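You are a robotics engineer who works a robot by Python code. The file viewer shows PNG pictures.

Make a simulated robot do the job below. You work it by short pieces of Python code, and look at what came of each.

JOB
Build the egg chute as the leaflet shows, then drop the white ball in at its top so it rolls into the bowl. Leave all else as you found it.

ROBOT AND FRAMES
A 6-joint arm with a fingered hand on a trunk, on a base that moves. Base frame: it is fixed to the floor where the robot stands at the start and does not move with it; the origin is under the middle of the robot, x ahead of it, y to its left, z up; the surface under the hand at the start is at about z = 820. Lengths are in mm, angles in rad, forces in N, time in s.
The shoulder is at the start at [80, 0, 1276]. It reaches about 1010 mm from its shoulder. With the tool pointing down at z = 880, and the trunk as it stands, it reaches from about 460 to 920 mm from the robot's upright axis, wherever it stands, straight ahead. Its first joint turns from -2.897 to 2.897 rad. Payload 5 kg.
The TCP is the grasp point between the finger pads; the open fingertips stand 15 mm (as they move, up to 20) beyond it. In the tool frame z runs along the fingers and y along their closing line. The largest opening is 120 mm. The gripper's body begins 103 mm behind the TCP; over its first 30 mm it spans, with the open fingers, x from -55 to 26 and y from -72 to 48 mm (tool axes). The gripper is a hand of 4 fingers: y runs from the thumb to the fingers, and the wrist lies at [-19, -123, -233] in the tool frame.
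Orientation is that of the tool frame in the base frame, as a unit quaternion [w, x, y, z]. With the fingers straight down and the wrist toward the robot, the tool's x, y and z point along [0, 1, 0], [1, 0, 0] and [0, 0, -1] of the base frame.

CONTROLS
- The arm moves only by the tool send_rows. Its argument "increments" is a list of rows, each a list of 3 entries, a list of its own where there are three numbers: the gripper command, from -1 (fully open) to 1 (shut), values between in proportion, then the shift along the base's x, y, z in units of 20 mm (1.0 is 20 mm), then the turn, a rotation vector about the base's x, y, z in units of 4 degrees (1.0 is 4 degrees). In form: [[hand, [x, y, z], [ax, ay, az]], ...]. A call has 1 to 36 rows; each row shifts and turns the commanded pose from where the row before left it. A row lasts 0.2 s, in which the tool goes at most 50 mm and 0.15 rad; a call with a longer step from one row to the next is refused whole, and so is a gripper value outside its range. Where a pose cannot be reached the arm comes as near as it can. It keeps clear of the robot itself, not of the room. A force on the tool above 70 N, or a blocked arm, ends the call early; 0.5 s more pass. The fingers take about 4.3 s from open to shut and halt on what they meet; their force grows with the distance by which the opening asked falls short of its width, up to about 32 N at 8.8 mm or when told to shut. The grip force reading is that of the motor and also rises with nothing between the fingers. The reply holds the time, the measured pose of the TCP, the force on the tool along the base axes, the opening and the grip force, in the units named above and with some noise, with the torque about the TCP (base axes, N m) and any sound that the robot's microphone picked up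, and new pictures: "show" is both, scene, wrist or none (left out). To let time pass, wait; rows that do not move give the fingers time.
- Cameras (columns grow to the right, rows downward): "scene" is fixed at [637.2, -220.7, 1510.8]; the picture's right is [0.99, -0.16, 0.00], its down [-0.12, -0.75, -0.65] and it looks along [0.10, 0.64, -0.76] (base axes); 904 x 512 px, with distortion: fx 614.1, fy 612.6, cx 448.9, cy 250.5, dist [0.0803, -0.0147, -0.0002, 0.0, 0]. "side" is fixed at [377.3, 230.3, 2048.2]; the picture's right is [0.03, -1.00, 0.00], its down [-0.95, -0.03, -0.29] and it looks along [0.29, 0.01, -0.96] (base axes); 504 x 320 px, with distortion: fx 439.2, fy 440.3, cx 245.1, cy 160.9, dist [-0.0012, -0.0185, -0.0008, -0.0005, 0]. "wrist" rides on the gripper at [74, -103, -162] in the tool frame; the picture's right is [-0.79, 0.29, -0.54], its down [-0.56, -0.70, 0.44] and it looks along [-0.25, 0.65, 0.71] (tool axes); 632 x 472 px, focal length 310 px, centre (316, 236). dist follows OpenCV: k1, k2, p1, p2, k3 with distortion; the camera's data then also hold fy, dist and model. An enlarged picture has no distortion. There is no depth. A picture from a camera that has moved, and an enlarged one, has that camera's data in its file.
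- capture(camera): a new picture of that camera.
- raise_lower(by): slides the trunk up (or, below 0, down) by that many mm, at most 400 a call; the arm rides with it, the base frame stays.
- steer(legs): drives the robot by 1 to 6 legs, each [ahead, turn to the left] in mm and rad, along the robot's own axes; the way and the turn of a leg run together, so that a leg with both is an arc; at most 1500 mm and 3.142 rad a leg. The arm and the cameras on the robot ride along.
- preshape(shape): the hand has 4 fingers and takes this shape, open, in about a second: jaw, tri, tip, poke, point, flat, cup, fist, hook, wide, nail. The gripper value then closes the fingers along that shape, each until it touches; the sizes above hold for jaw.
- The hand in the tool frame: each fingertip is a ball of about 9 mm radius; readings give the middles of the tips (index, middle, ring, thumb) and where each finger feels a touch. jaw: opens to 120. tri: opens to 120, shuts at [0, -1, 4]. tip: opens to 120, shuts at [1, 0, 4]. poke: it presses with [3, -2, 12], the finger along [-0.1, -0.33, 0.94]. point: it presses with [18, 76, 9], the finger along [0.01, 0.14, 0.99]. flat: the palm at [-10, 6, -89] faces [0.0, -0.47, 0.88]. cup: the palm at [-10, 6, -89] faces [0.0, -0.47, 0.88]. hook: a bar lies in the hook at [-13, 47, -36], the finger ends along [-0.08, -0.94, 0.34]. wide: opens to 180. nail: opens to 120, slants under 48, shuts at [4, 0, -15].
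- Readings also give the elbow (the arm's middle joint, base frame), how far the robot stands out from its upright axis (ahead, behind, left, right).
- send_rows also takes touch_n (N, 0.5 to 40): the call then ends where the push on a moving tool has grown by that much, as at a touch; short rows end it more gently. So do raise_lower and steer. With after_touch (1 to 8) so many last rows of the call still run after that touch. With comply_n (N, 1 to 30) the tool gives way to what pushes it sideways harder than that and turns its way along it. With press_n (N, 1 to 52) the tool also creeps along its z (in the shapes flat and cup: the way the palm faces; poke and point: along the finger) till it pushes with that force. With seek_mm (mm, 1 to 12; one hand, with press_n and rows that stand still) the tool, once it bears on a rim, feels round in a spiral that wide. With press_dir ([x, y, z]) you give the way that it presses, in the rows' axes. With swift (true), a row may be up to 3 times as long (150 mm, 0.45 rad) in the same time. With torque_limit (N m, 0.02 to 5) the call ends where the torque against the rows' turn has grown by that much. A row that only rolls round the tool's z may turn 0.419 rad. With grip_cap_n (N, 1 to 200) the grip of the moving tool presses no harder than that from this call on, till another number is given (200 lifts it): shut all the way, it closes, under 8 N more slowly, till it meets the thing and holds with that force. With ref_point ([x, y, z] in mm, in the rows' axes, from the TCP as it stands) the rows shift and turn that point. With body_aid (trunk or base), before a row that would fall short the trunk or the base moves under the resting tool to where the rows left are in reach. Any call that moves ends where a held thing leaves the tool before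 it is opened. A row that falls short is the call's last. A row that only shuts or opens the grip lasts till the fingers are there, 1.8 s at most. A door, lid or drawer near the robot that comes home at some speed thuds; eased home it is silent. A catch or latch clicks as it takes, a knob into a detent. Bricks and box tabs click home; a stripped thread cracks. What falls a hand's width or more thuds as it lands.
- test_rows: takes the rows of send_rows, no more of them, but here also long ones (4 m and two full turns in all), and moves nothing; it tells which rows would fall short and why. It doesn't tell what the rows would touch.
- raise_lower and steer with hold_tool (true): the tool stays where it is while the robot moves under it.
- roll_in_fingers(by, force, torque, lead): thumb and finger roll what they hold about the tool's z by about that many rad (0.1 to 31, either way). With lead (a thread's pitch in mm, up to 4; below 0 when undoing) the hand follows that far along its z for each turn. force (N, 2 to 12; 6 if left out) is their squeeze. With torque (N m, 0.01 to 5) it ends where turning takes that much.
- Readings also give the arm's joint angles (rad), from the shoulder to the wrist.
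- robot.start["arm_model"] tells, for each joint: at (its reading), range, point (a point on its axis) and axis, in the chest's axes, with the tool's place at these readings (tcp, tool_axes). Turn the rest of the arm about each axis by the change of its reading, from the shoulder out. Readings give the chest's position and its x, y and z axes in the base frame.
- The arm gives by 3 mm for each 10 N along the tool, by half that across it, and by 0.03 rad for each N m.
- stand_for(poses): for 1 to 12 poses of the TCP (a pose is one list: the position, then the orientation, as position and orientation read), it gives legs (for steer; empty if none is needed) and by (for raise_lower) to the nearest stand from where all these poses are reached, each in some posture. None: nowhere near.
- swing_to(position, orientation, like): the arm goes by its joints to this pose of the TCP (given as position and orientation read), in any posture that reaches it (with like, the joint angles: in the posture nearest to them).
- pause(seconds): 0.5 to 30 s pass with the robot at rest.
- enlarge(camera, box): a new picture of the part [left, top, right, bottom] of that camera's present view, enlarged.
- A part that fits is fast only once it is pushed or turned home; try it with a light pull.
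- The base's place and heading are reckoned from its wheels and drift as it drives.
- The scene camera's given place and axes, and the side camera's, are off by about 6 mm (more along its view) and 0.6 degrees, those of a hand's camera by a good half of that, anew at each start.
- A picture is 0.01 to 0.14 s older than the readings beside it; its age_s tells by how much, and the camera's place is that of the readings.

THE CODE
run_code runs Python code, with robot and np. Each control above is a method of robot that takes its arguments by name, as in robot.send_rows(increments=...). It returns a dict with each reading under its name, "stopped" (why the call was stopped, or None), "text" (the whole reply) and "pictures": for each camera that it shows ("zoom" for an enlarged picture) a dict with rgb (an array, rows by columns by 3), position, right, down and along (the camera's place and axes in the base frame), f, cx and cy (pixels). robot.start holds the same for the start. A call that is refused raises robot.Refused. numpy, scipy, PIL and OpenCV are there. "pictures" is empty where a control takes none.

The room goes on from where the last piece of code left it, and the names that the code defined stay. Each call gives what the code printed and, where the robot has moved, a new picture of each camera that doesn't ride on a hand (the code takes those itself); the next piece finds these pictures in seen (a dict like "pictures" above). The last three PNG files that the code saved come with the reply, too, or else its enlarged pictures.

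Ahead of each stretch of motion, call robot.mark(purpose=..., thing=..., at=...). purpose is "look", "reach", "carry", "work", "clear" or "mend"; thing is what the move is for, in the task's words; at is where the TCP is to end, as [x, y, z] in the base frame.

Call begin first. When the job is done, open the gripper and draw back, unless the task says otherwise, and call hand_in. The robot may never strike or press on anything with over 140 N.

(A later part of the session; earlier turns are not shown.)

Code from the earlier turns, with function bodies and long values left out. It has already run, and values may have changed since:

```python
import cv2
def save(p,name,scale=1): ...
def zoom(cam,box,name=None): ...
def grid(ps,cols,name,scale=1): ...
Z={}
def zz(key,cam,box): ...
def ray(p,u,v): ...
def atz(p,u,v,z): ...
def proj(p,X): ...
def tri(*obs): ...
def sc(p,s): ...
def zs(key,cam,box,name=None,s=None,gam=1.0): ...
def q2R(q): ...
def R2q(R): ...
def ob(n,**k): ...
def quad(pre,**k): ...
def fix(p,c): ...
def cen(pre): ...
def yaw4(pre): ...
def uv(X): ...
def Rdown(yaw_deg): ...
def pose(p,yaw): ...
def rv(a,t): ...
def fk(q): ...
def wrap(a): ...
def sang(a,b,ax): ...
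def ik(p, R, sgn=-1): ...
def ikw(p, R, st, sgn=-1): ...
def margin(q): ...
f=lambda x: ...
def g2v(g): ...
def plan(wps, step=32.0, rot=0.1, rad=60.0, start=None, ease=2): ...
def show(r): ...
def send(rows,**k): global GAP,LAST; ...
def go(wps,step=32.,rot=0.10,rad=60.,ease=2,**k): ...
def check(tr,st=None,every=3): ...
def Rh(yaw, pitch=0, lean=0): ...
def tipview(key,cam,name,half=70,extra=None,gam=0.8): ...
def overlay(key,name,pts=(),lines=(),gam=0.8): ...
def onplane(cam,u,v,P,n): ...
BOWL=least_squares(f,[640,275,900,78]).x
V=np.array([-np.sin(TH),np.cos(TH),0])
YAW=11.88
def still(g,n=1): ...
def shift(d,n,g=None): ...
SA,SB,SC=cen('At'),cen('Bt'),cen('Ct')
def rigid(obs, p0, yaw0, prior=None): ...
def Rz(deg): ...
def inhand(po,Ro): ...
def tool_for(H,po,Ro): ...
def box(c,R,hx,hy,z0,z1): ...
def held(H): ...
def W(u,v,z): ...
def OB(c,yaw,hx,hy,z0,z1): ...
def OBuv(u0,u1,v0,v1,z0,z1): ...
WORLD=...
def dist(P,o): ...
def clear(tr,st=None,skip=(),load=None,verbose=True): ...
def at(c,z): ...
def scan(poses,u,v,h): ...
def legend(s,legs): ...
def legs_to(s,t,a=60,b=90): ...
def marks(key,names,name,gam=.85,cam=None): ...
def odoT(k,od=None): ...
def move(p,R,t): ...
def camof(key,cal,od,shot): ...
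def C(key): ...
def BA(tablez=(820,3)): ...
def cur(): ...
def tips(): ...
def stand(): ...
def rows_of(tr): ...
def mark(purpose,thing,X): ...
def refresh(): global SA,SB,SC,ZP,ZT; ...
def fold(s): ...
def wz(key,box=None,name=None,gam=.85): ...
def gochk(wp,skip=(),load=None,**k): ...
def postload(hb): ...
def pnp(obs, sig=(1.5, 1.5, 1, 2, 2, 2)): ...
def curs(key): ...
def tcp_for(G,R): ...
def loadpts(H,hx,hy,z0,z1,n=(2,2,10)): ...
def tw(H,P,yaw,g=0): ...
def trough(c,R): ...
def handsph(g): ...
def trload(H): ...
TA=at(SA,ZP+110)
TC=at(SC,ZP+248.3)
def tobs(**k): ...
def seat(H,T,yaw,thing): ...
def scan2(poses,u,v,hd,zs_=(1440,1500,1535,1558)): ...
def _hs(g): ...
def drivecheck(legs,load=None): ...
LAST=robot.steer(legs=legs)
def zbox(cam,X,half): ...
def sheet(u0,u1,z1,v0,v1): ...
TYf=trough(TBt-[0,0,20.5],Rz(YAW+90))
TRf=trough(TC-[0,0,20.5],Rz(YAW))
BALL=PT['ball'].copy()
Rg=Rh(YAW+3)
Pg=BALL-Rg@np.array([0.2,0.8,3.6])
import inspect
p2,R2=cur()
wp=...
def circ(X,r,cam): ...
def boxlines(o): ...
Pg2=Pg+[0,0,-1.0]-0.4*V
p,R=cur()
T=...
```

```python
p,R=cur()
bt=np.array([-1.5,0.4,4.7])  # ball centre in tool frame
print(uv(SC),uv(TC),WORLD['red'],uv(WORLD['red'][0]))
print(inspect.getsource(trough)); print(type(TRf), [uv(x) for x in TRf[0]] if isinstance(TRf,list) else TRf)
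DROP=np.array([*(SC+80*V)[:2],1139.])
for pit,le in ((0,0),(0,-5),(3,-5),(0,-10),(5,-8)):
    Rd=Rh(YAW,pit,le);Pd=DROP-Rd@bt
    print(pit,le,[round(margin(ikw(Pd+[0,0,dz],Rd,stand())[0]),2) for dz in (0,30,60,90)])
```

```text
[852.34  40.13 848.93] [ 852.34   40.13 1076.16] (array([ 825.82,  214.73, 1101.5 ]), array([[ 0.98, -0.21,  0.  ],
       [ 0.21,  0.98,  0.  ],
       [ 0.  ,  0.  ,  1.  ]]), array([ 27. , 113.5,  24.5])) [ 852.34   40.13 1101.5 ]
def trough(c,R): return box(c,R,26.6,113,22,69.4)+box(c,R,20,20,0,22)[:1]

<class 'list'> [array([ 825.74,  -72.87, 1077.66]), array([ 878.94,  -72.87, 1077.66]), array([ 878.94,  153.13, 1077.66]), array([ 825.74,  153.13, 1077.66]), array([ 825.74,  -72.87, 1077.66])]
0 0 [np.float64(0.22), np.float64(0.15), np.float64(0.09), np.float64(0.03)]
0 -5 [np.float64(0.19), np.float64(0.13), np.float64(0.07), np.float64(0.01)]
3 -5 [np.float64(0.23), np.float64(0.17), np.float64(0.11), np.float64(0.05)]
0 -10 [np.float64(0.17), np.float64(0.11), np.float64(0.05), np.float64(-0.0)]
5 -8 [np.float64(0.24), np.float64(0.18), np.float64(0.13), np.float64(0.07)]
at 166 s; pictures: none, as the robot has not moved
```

```python
Rd=Rh(YAW,0,0);Pd=DROP+[0,0,1.5]-Rd@bt
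ph=np.array([[np.cos(a)*np.cos(b),np.sin(a)*np.cos(b),np.sin(b)] for a in np.linspace(0,2*np.pi,12,endpoint=False) for b in np.linspace(-np.pi/2,np.pi/2,7)])
ballload=bt+20*ph
p,R=cur()
wp=[(p+[0,0,70],R,0),(W(796,243,1030),Rg,0),(W(815,222,1165),Rh(YAW+2,2,0),0),(Pd+[0,0,40]+6*V,Rd,0),(Pd,Rd,0)]
tr=plan(wp,rad=45,step=28,ease=3)
m,best=clear(tr[:-5],skip=('ball',),load=ballload)
m2,best2=clear(tr[-5:],skip=('ball',),load=ballload)
for t in tr[-12:]:
    print(uv(t[0]).round(), round((dist(t[0]+ballload@t[1].T,WORLD['red'])).min()), round((dist(t[0]+handsph(35)[:,:3]@t[1].T,WORLD['red'])-handsph(35)[:,3]).min()))
t=robot.test_rows(increments=rows_of(tr))['text'].split('\n')[0];print(t)
ok='every row' in t and min(m,m2)>0.03 and best[('hand','red')][0]>12 and best[('load','red')][0]>8
if ok:
    mark('carry','white ball',Pd)
    send(rows_of(tr))
    print(LAST['text']);p,R=cur();print(uv(p+R@bt),uv(DROP))
    T=tips();print([uv(t) for t in T])
    wz('w29',[130,200,470,454],None)
    overlay('w29','a.png',[],[circ(p+R@bt,20,C('w29'))]+TRf)
    zs('s_b3','scene',zbox('scene',DROP,110))
    overlay('s_b3','b.png',[],[circ(p+R@bt,20,C('s_b3'))]+TRf)
else: print('NOT MOVED')
```

```text
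joint margin 0.19 at 14 of 14 max dq [0.04 0.02 0.09 0.02 0.07 0.05] [((3, 0), ('load', 'table')), ((14, 0), ('hand', 'table')), ((19, 1), ('hand', 'bowl4')), ((19, 1), ('hand', 'bowl5')), ((22, 0), ('hand', 'blue')), ((25, 1), ('hand', 'bowl3')), ((26, 0), ('hand', 'bowl6')), ((26, 6), ('hand', 'red')), ((30, 0), ('hand', 'bowl2')), ((34, 14), ('load', 'red')), ((35, 0), ('hand', 'rack')), ((40, 0), ('hand', 'bowl1')), ((42, 0), ('hand', 'bowl7')), ((44, 0), ('arm', 'blue'))]
joint margin 0.15 at 1 of 4 max dq [0.05 0.03 0.04 0.02 0.03 0.03] [((-6, 4), ('load', 'red')), ((5, 4), ('hand', 'red'))]
[ 797.  240. 1028.] 85 29
[ 800.  239. 1055.] 72 34
[ 803.  235. 1082.] 63 37
[ 807.  231. 1109.] 58 37
[ 811.  225. 1136.] 52 50
[ 818.  211. 1158.] 43 46
[ 828.  189. 1172.] 34 39
[ 838.  164. 1177.] 28 38
[ 847.  139. 1178.] 28 38
[ 852.  125. 1166.] 15 26
[ 852.  123. 1152.] 1 12
[ 852.  122. 1145.] -6 5
every row is in reach
t 170.3 pos [808.7, 296.8, 1143.4] yaw 12.66 z [0.005, 0.003, -1.0] F [0.8, 0.6, 0.6] T [-0.01, 0.0, -0.03] gap 30.2 gf 8.5 stop None
    touch: [[7.8, 16.0, 4.7], [-9.3, 17.3, 4.8], -, [-1.9, -20.8, 4.1]]
    joints allow a turn about the tool's z of: [0.524, -2.094]
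clock: 170.3
position: [808.7, 296.8, 1143.4]
orientation: [0.001, 0.625, 0.781, 0.003]
force: [0.8, 0.6, 0.6]
wrist_torque: [-0.01, 0.0, -0.03]
finger_gap: 30.2
gripper_force: 8.5
shape: tri
fingertips: [[12.1, 21.4, 4.8], [-10.7, 24.6, 5.1], [-33.2, -4.9, -78.3], [0.0, -28.7, 3.7]]
touch: [[7.8, 16.0, 4.7], [-9.3, 17.3, 4.8], -, [-1.9, -20.8, 4.1]]
joint angles: [-1.061, 0.428, 0.0, 1.869, -0.463, -1.784, 0.585]
elbow: [543.8, 10.3, 1179.5]
joints allow a turn about the tool's z of: [0.524, -2.094]
trunk travel left (down, up): [-814.0, 26.0]
robot x, y, heading: [364.4, -158.8, -0.038]
stands out: [505.0, 296.0, 532.0, 338.0]
chest position: [360.1, -159.7, 1534.3]
chest axes: [[0.9993, -0.0379, -0.0001], [0.0379, 0.9993, -0.0002], [0.0001, 0.0002, 1.0]]
[ 852.05  118.41 1138.7 ] [ 852.34  120.13 1139.  ]
[array([ 873.01,  132.08, 1138.75]), array([ 876.28,  109.29, 1138.42]), array([ 846.35,   86.52, 1221.6 ]), array([ 822.94,  119.83, 1139.53])]
at 170 s; pictures: scene, side, a.png, b.png
```

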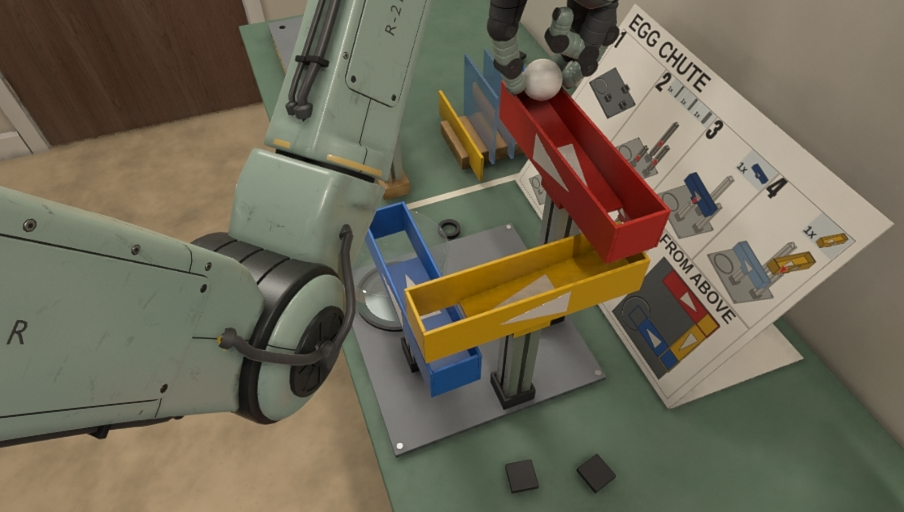

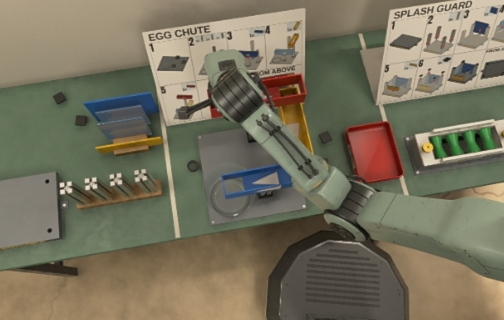

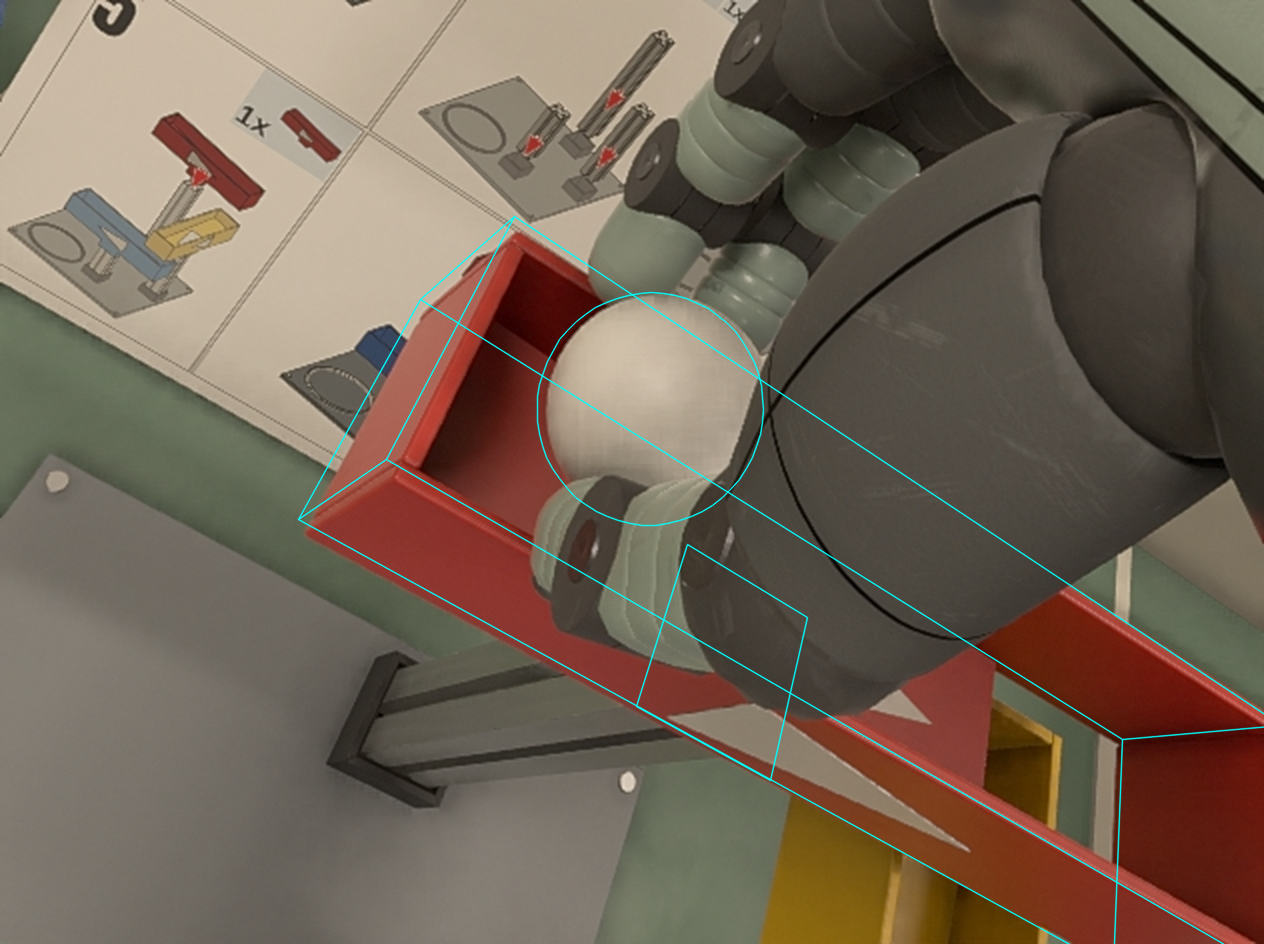

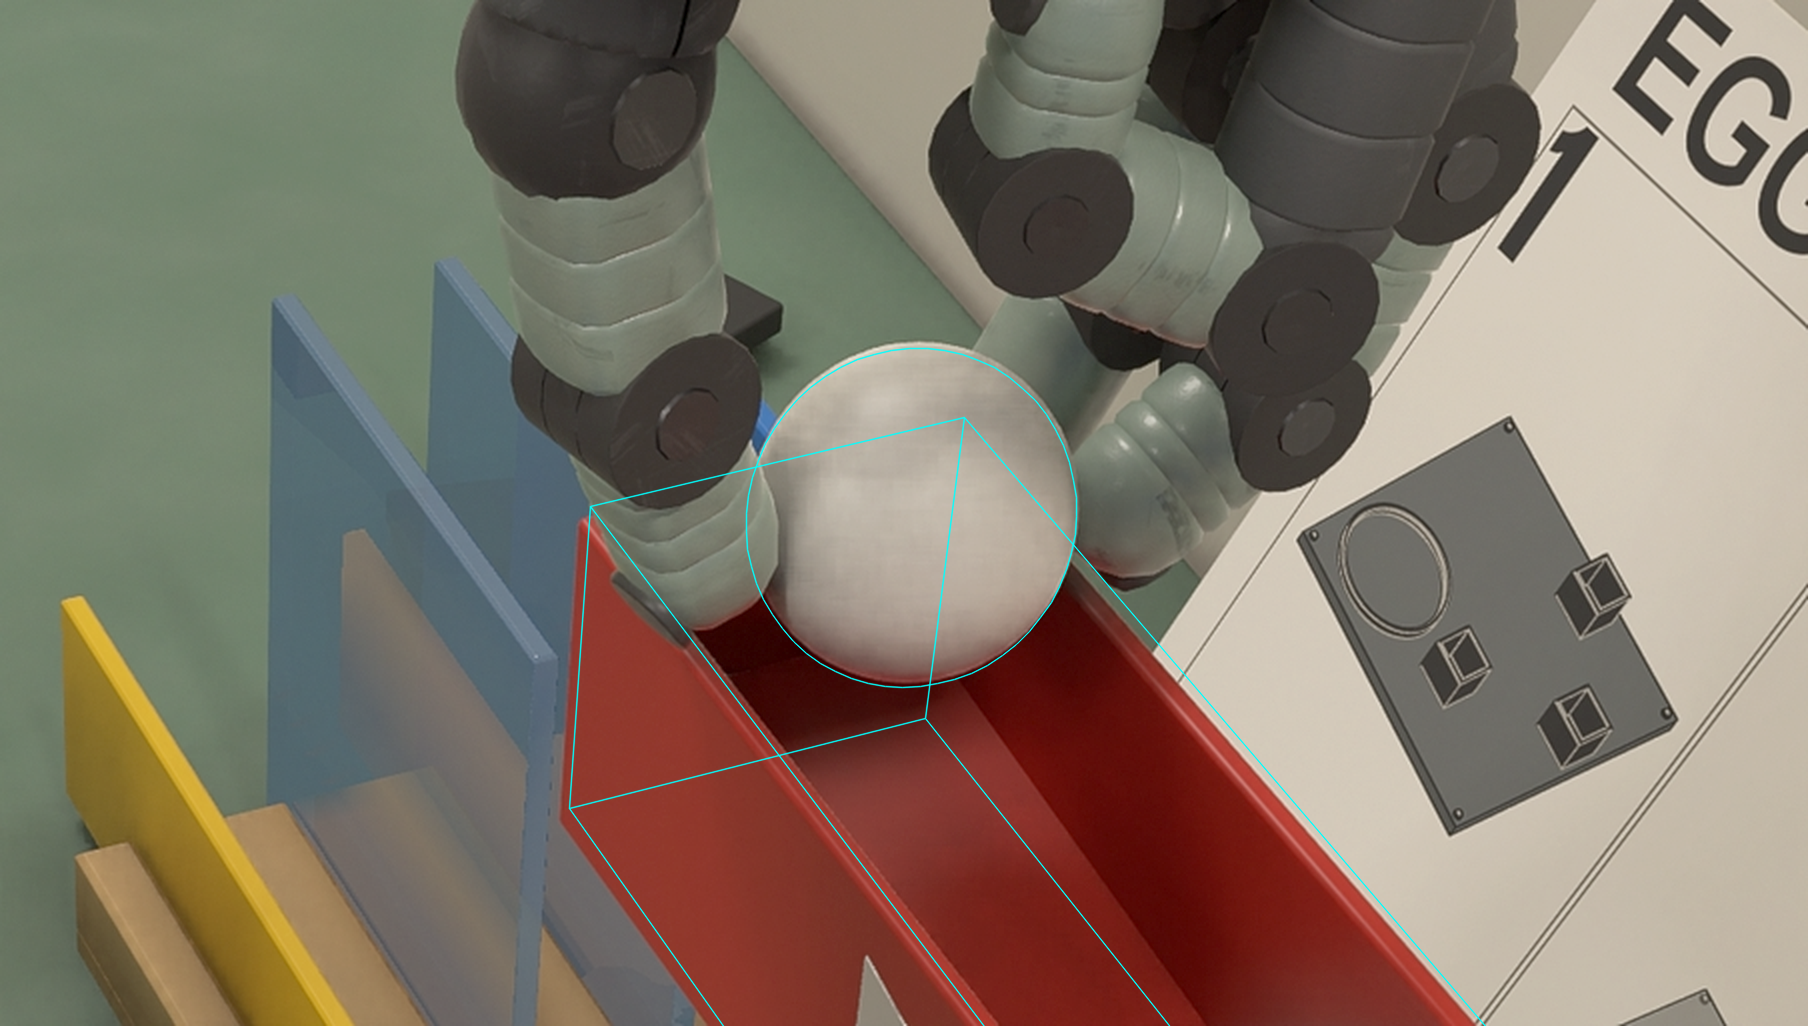

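```python
p,R=cur()
for end,Re in ((W(740,130,1235),Rh(YAW+5,18,0)),(W(720,150,1235),Rh(YAW+10,20,0)),(W(750,120,1250),Rh(YAW+5,22,0))):
    wpb=[(p+[0,0,50],Rh(YAW,4,0),80),(end,Re,115)]
    tr=plan(wpb,rad=40,step=28,start=(p,R,56))
    clear(tr[2:],skip=('ball',))
    print(robot.test_rows(increments=rows_of(tr))['text'].split('\n')[0])
zs('s_b4','scene',[320,40,720,420],'a.png')
```

```text
joint margin 0.15 at 1 of 6 max dq [0.07 0.04 0.09 0.07 0.04 0.02] [((33, 0), ('hand', 'red'))]
every row is in reach
joint margin 0.15 at 1 of 7 max dq [0.07 0.04 0.09 0.06 0.04 0.02] [((32, 0), ('hand', 'red'))]
every row is in reach
joint margin 0.15 at 1 of 6 max dq [0.07 0.05 0.1  0.08 0.04 0.02] [((33, 0), ('hand', 'red'))]
every row is in reach
at 170 s; pictures: scene, side, a.png
```

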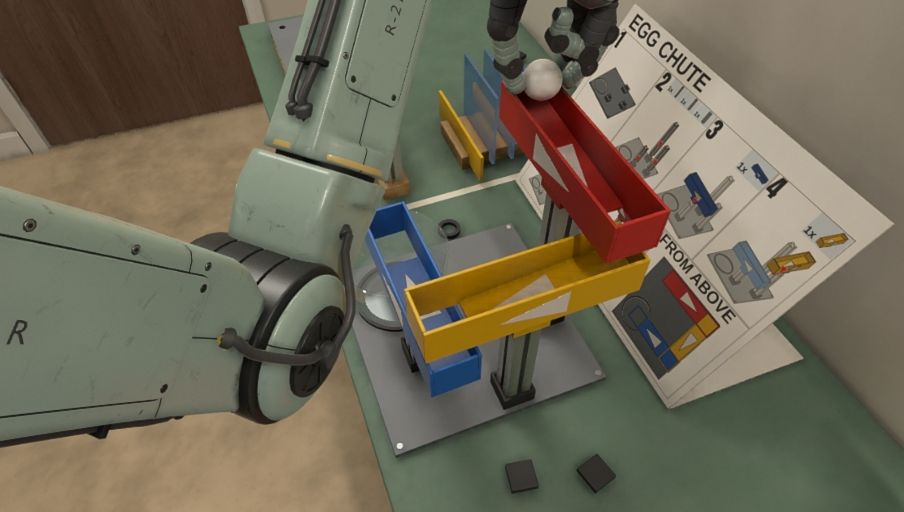

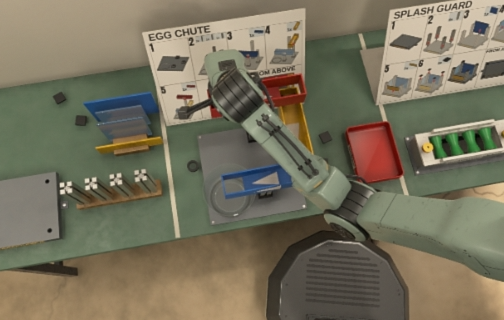

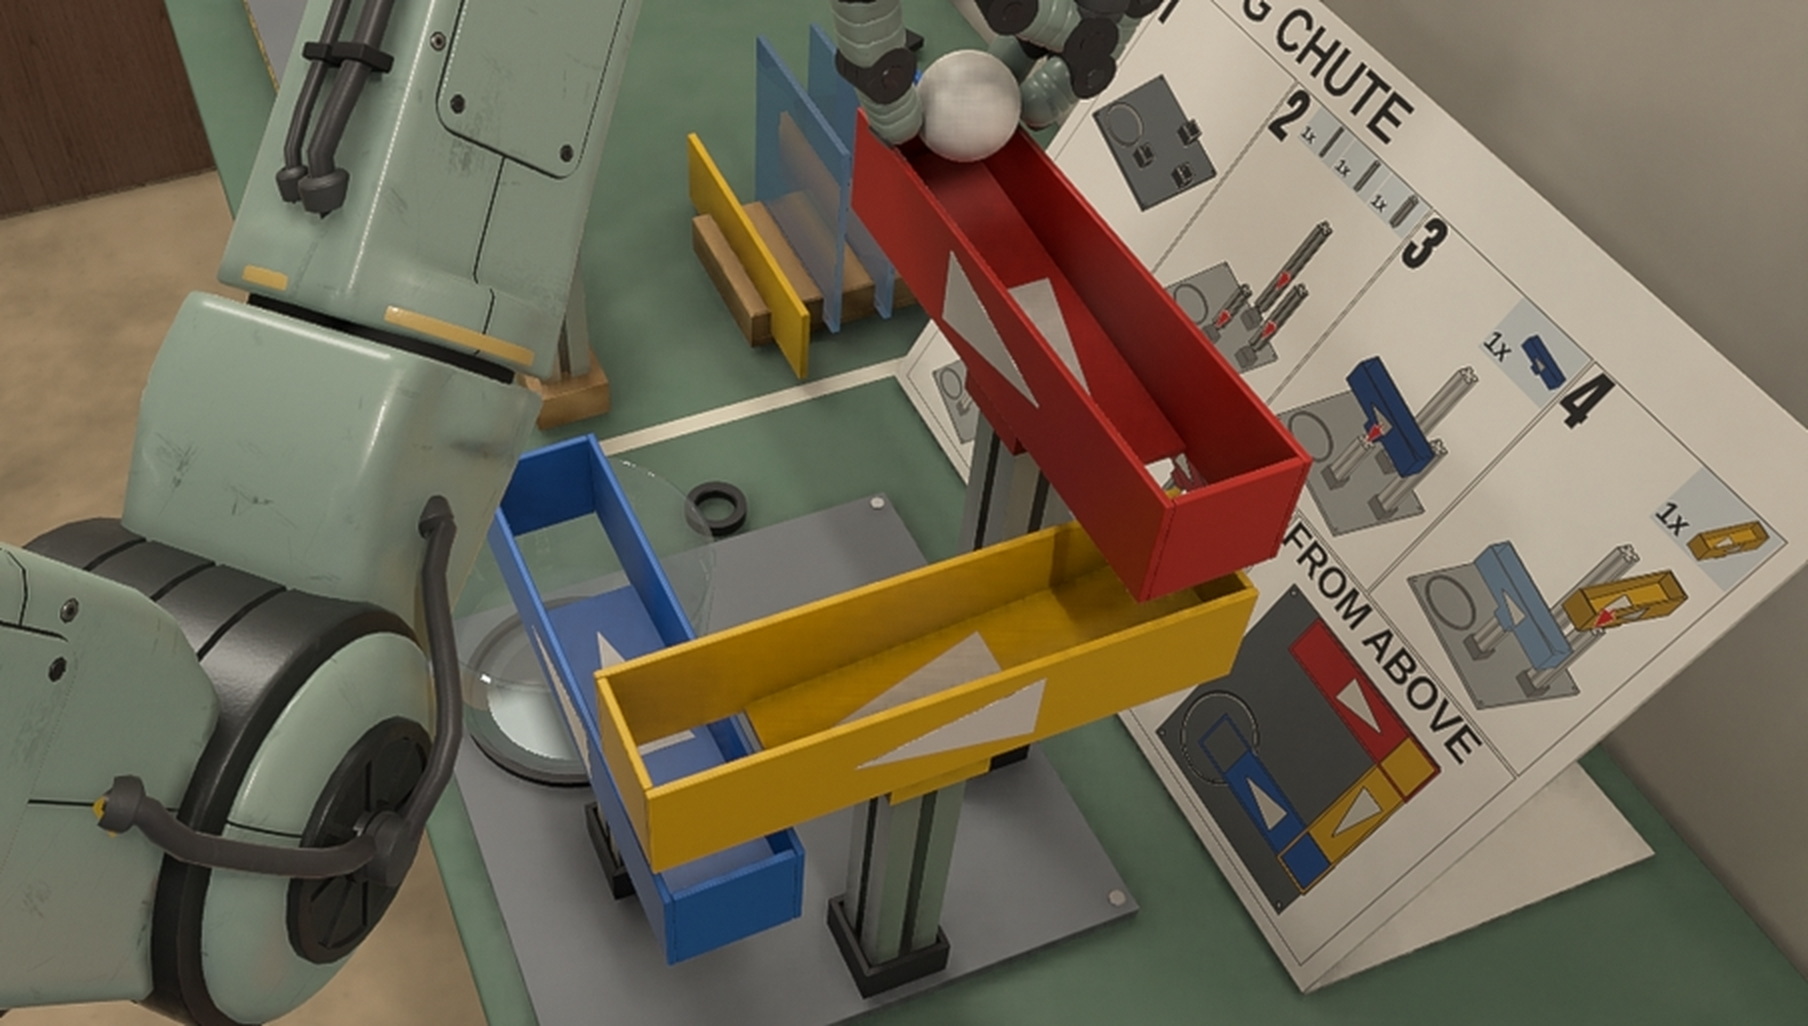

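```python
p,R=cur()
END=W(735,130,1240);Re=Rh(YAW+5,20,0)
mark('clear','white ball',END)
send(still(54,1),show='scene')
frames=[LAST['pictures']['scene']['rgb']];print([l for l in LAST['text'].split('\n') if 'sound' in l or 'hear' in l])
for i in range(5):
    r=robot.capture(camera='scene');frames.append(r['pictures']['scene']['rgb']);print(r.get('clock'),[l for l in r['text'].split('\n') if 'sound' in l or 'hear' in l])
p,R=cur()
go([(p+[0,0,50],Rh(YAW,4,0),80),(END,Re,120)],rad=40,step=28)
print(LAST['text'])
cr=[f[40:420,320:720] for f in frames]
save(np.vstack([np.hstack(cr[:3]),np.hstack(cr[3:6])]),'a.png')
```

```text
t 172.0 pos [808.8, 297.0, 1143.4] yaw 12.50 z [0.005, 0.003, -1.0] F [-0.2, 0.1, -0.2] T [0.03, 0.02, 0.02] gap 52.8 gf 0.1 stop None
    mean force: [-0.02, 0.0, -0.1]
    joints allow a turn about the tool's z of: [0.524, -2.094]
[]
None []
None []
None []
None []
None []
t 174.8 pos [692.8, 282.5, 1240.4] yaw 17.54 z [0.326, 0.101, -0.94] F [-0.9, 0.0, 0.1] T [0.03, -0.02, 0.0] gap 110.7 gf 0.1 stop None
    joints allow a turn about the tool's z of: [0.524, -1.571]
clock: 174.8
position: [692.8, 282.5, 1240.4]
orientation: [0.103, 0.582, 0.794, 0.139]
force: [-0.9, 0.0, 0.1]
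wrist_torque: [0.03, -0.02, 0.0]
finger_gap: 110.7
gripper_force: 0.1
shape: tri
fingertips: [[11.4, 62.8, 5.6], [-11.9, 61.9, 5.0], [-33.3, -8.0, -64.8], [-0.2, -64.0, 4.3]]
joint angles: [-1.415, 0.293, 0.0, 2.264, -0.86, -1.808, 0.522]
elbow: [468.1, -10.2, 1153.9]
joints allow a turn about the tool's z of: [0.524, -1.571]
trunk travel left (down, up): [-814.0, 26.0]
robot x, y, heading: [364.4, -158.8, -0.038]
stands out: [395.0, 296.0, 498.0, 338.0]
chest position: [360.0, -159.6, 1534.3]
chest axes: [[0.9993, -0.038, 0.0], [0.038, 0.9993, -0.0003], [0.0, 0.0003, 1.0]]
at 175 s; pictures: scene, side, a.png
```

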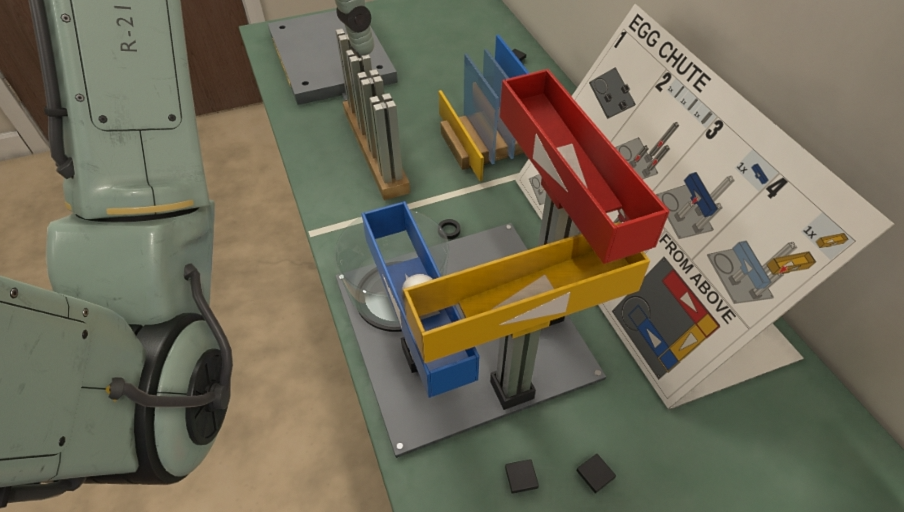

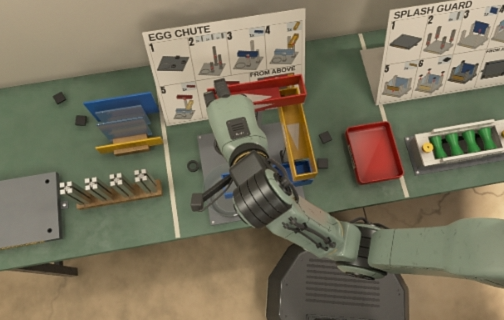

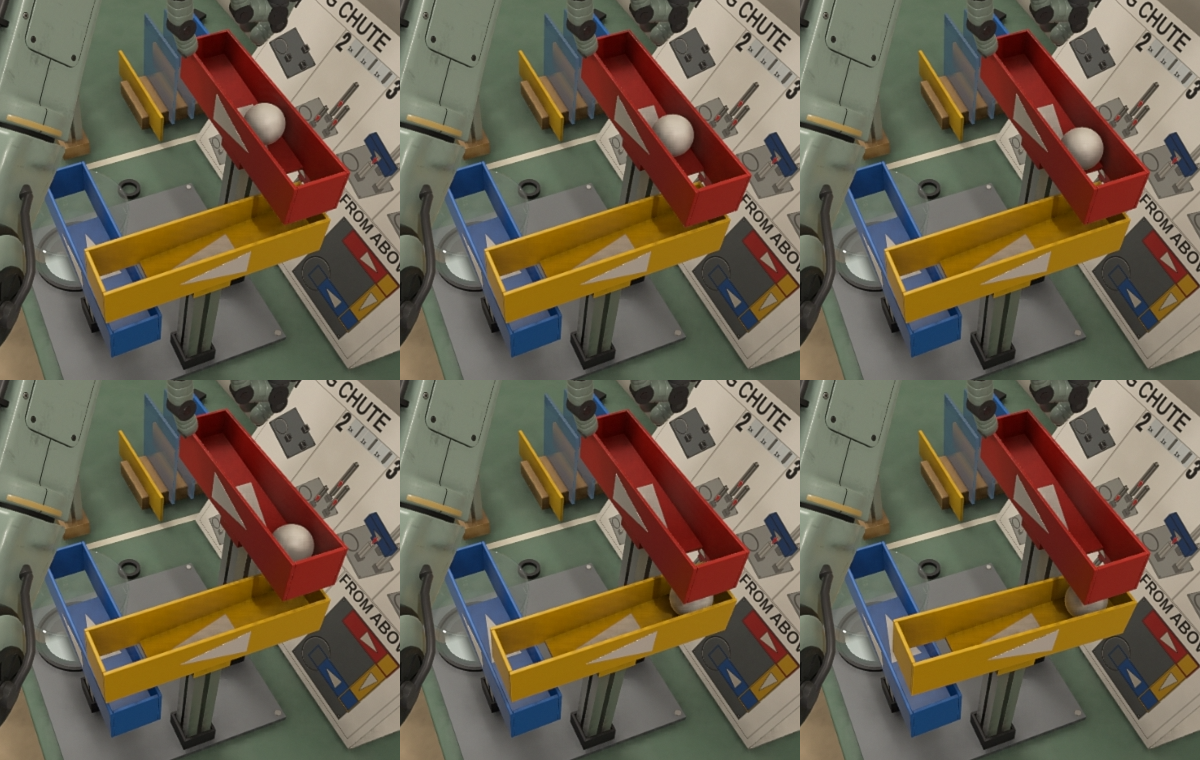

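```python
r=robot.pause(seconds=2.0);print(r['text'])
zs('s_f1','scene',[300,40,720,470],'a.png')
zs('s_f2','scene',zbox('scene',np.array([BOWL[0],BOWL[1],860]),110),'b.png')
wz('w30',None,'c.png')
```

```text
clock: 178.8
position: [692.9, 282.4, 1240.4]
orientation: [0.103, 0.582, 0.794, 0.139]
force: [-0.6, -0.5, 0.1]
mean force: [-0.01, -0.05, 0.03]
wrist_torque: [0.02, 0.01, 0.0]
finger_gap: 114.5
gripper_force: 0.1
shape: tri
fingertips: [[10.8, 69.2, 3.7], [-11.2, 68.7, 4.3], [-33.3, -8.0, -64.8], [0.1, -69.9, 2.3]]
joint angles: [-1.415, 0.293, 0.0, 2.264, -0.86, -1.808, 0.52]
elbow: [468.1, -10.2, 1153.9]
trunk travel left (down, up): [-814.0, 26.0]
robot x, y, heading: [364.4, -158.8, -0.038]
stands out: [399.0, 296.0, 500.0, 338.0]
chest position: [360.0, -159.8, 1534.3]
chest axes: [[0.9993, -0.0379, 0.0], [0.0379, 0.9993, -0.0001], [0.0, 0.0001, 1.0]]
at 179 s; pictures: scene, side, a.png, b.png, c.png
```

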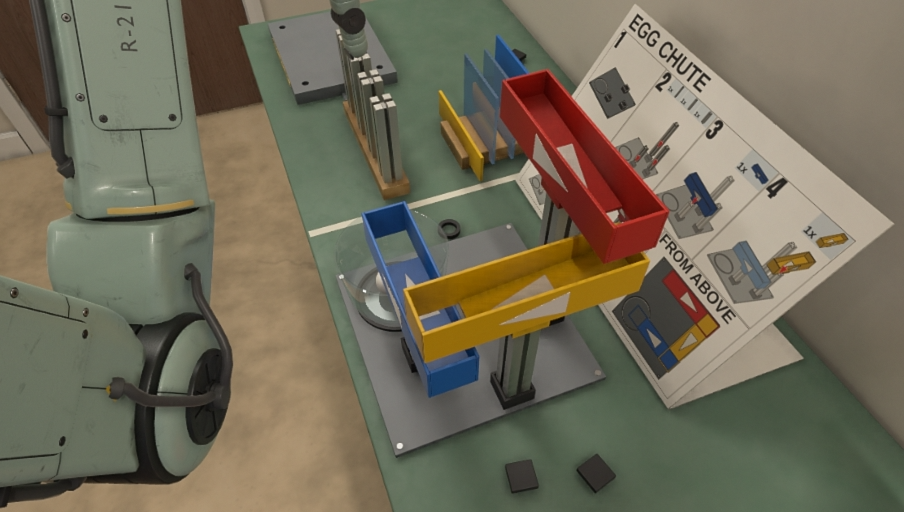

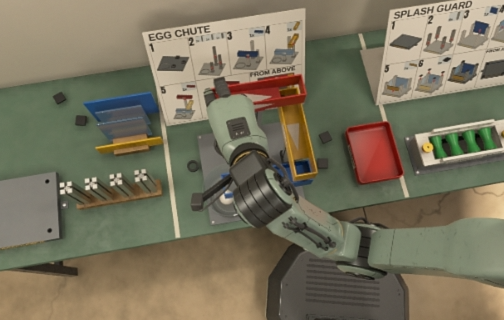

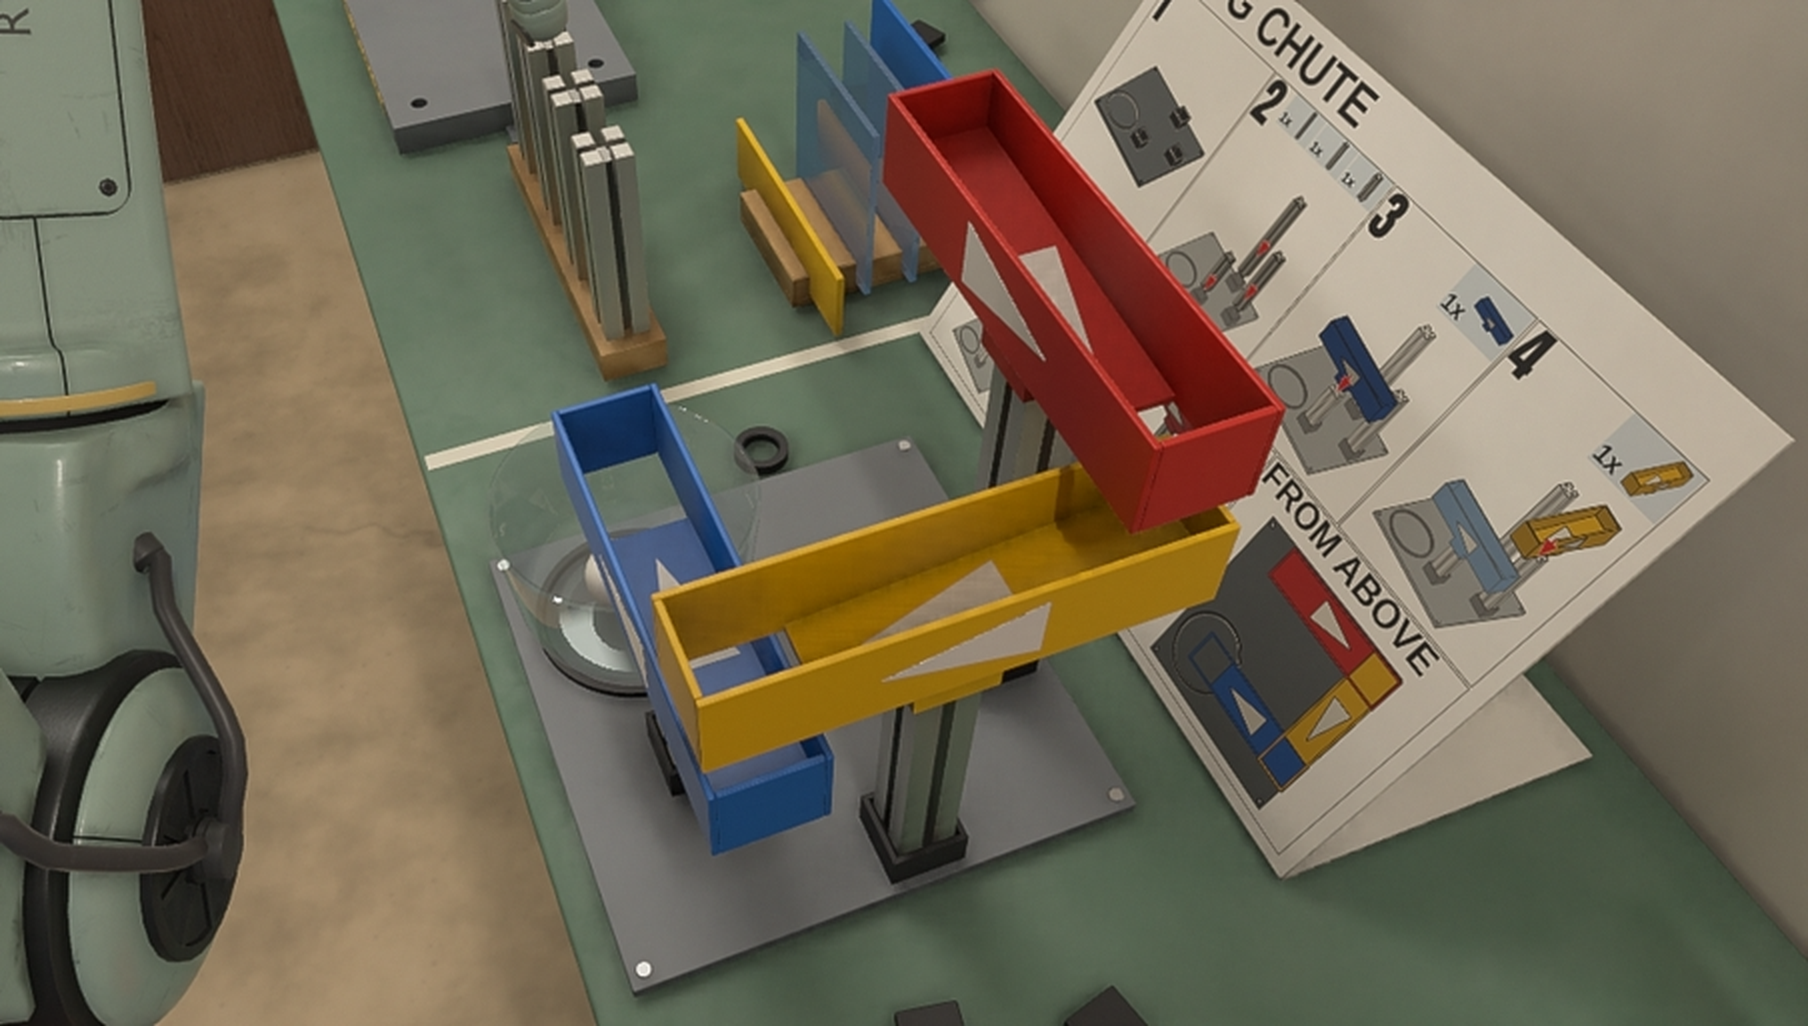

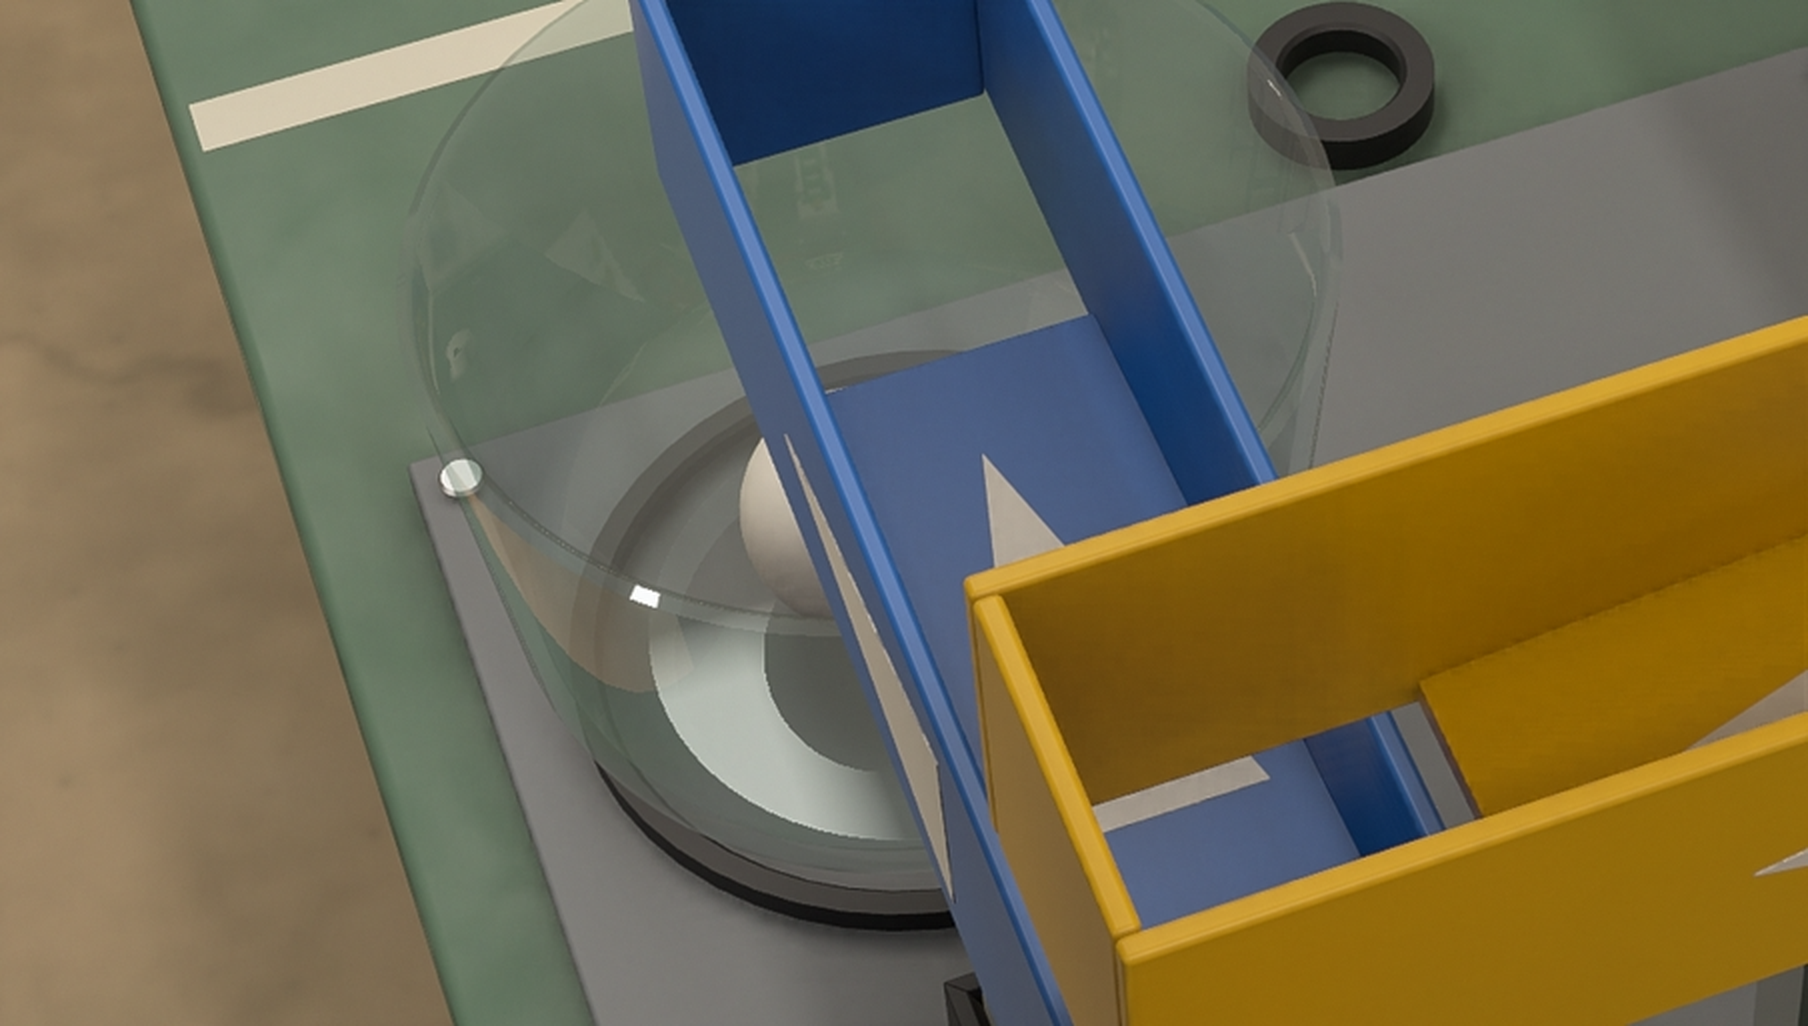

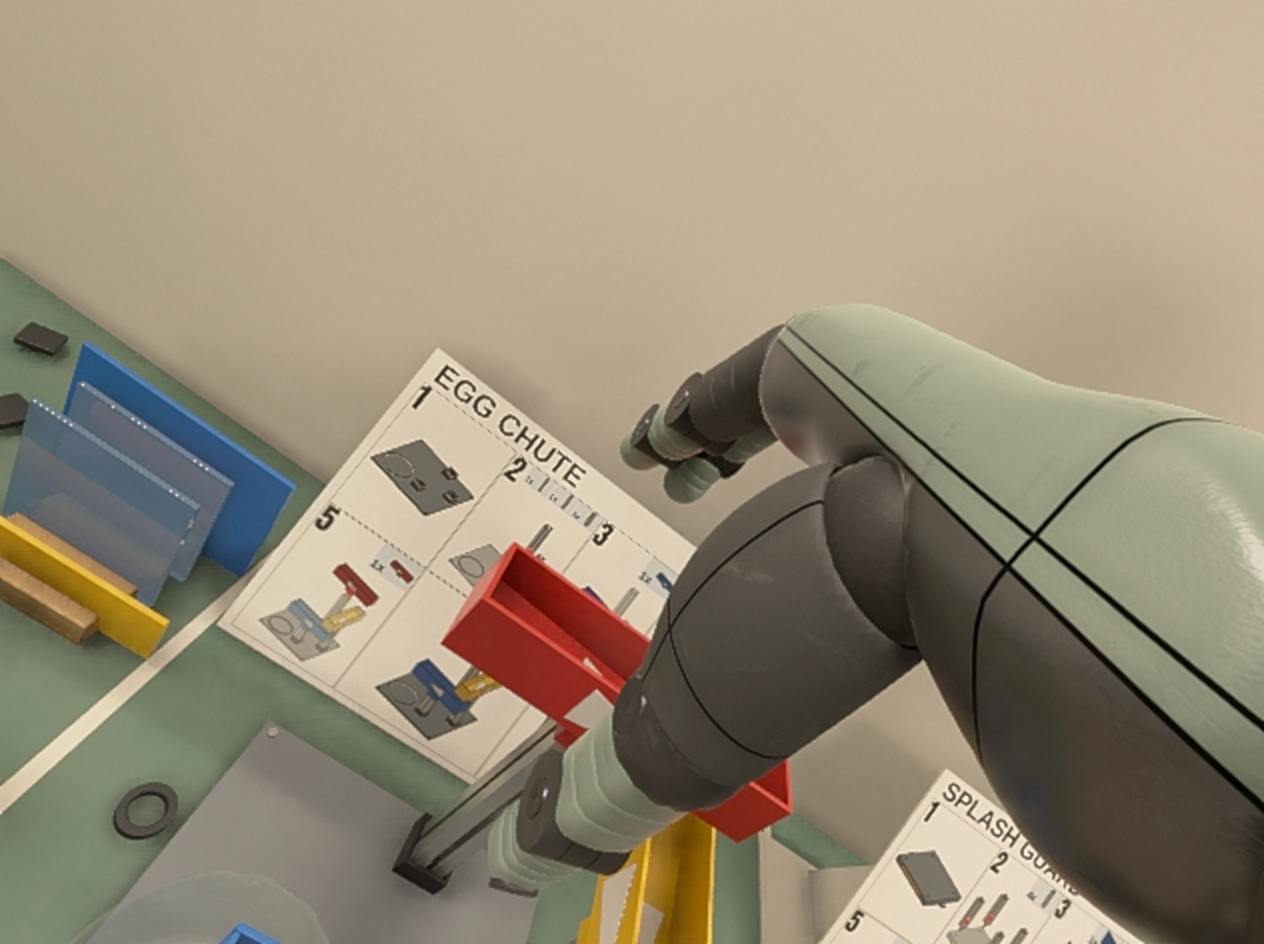

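```python
zs('s_f3','scene',zbox('scene',np.array([BOWL[0],BOWL[1],860]),110))
d=cv2.GaussianBlur(np.abs(cv2.GaussianBlur(Z['s_f3']['rgb'].astype(float),(0,0),3)-cv2.GaussianBlur(Z['s_f2']['rgb'].astype(float),(0,0),3)).mean(2),(0,0),2);print('max diff',d.max())
overlay('s_f1','a.png',[],TYf+TRf+trough(TA-[0,0,20.3],Rz(YAW)))
zs('d_f1','side',zbox('side',np.array([BOWL[0],BOWL[1],860]),50),'b.png')
s0=robot.start['pictures'];a=robot.capture(camera='side')['pictures']['side']['rgb'];b=robot.capture(camera='scene')['pictures']['scene']['rgb']
top=np.hstack([cv2.resize(x,(904,574),interpolation=cv2.INTER_CUBIC) for x in ((s0['side']['rgb'] if 'side' in s0 else Z['d0']['rgb']),a)])
save(np.vstack([top,np.hstack([s0['scene']['rgb'],b])]),'c.png')
```

```text
max diff 0.9113530019985623
at 179 s; pictures: a.png, b.png, c.png
```

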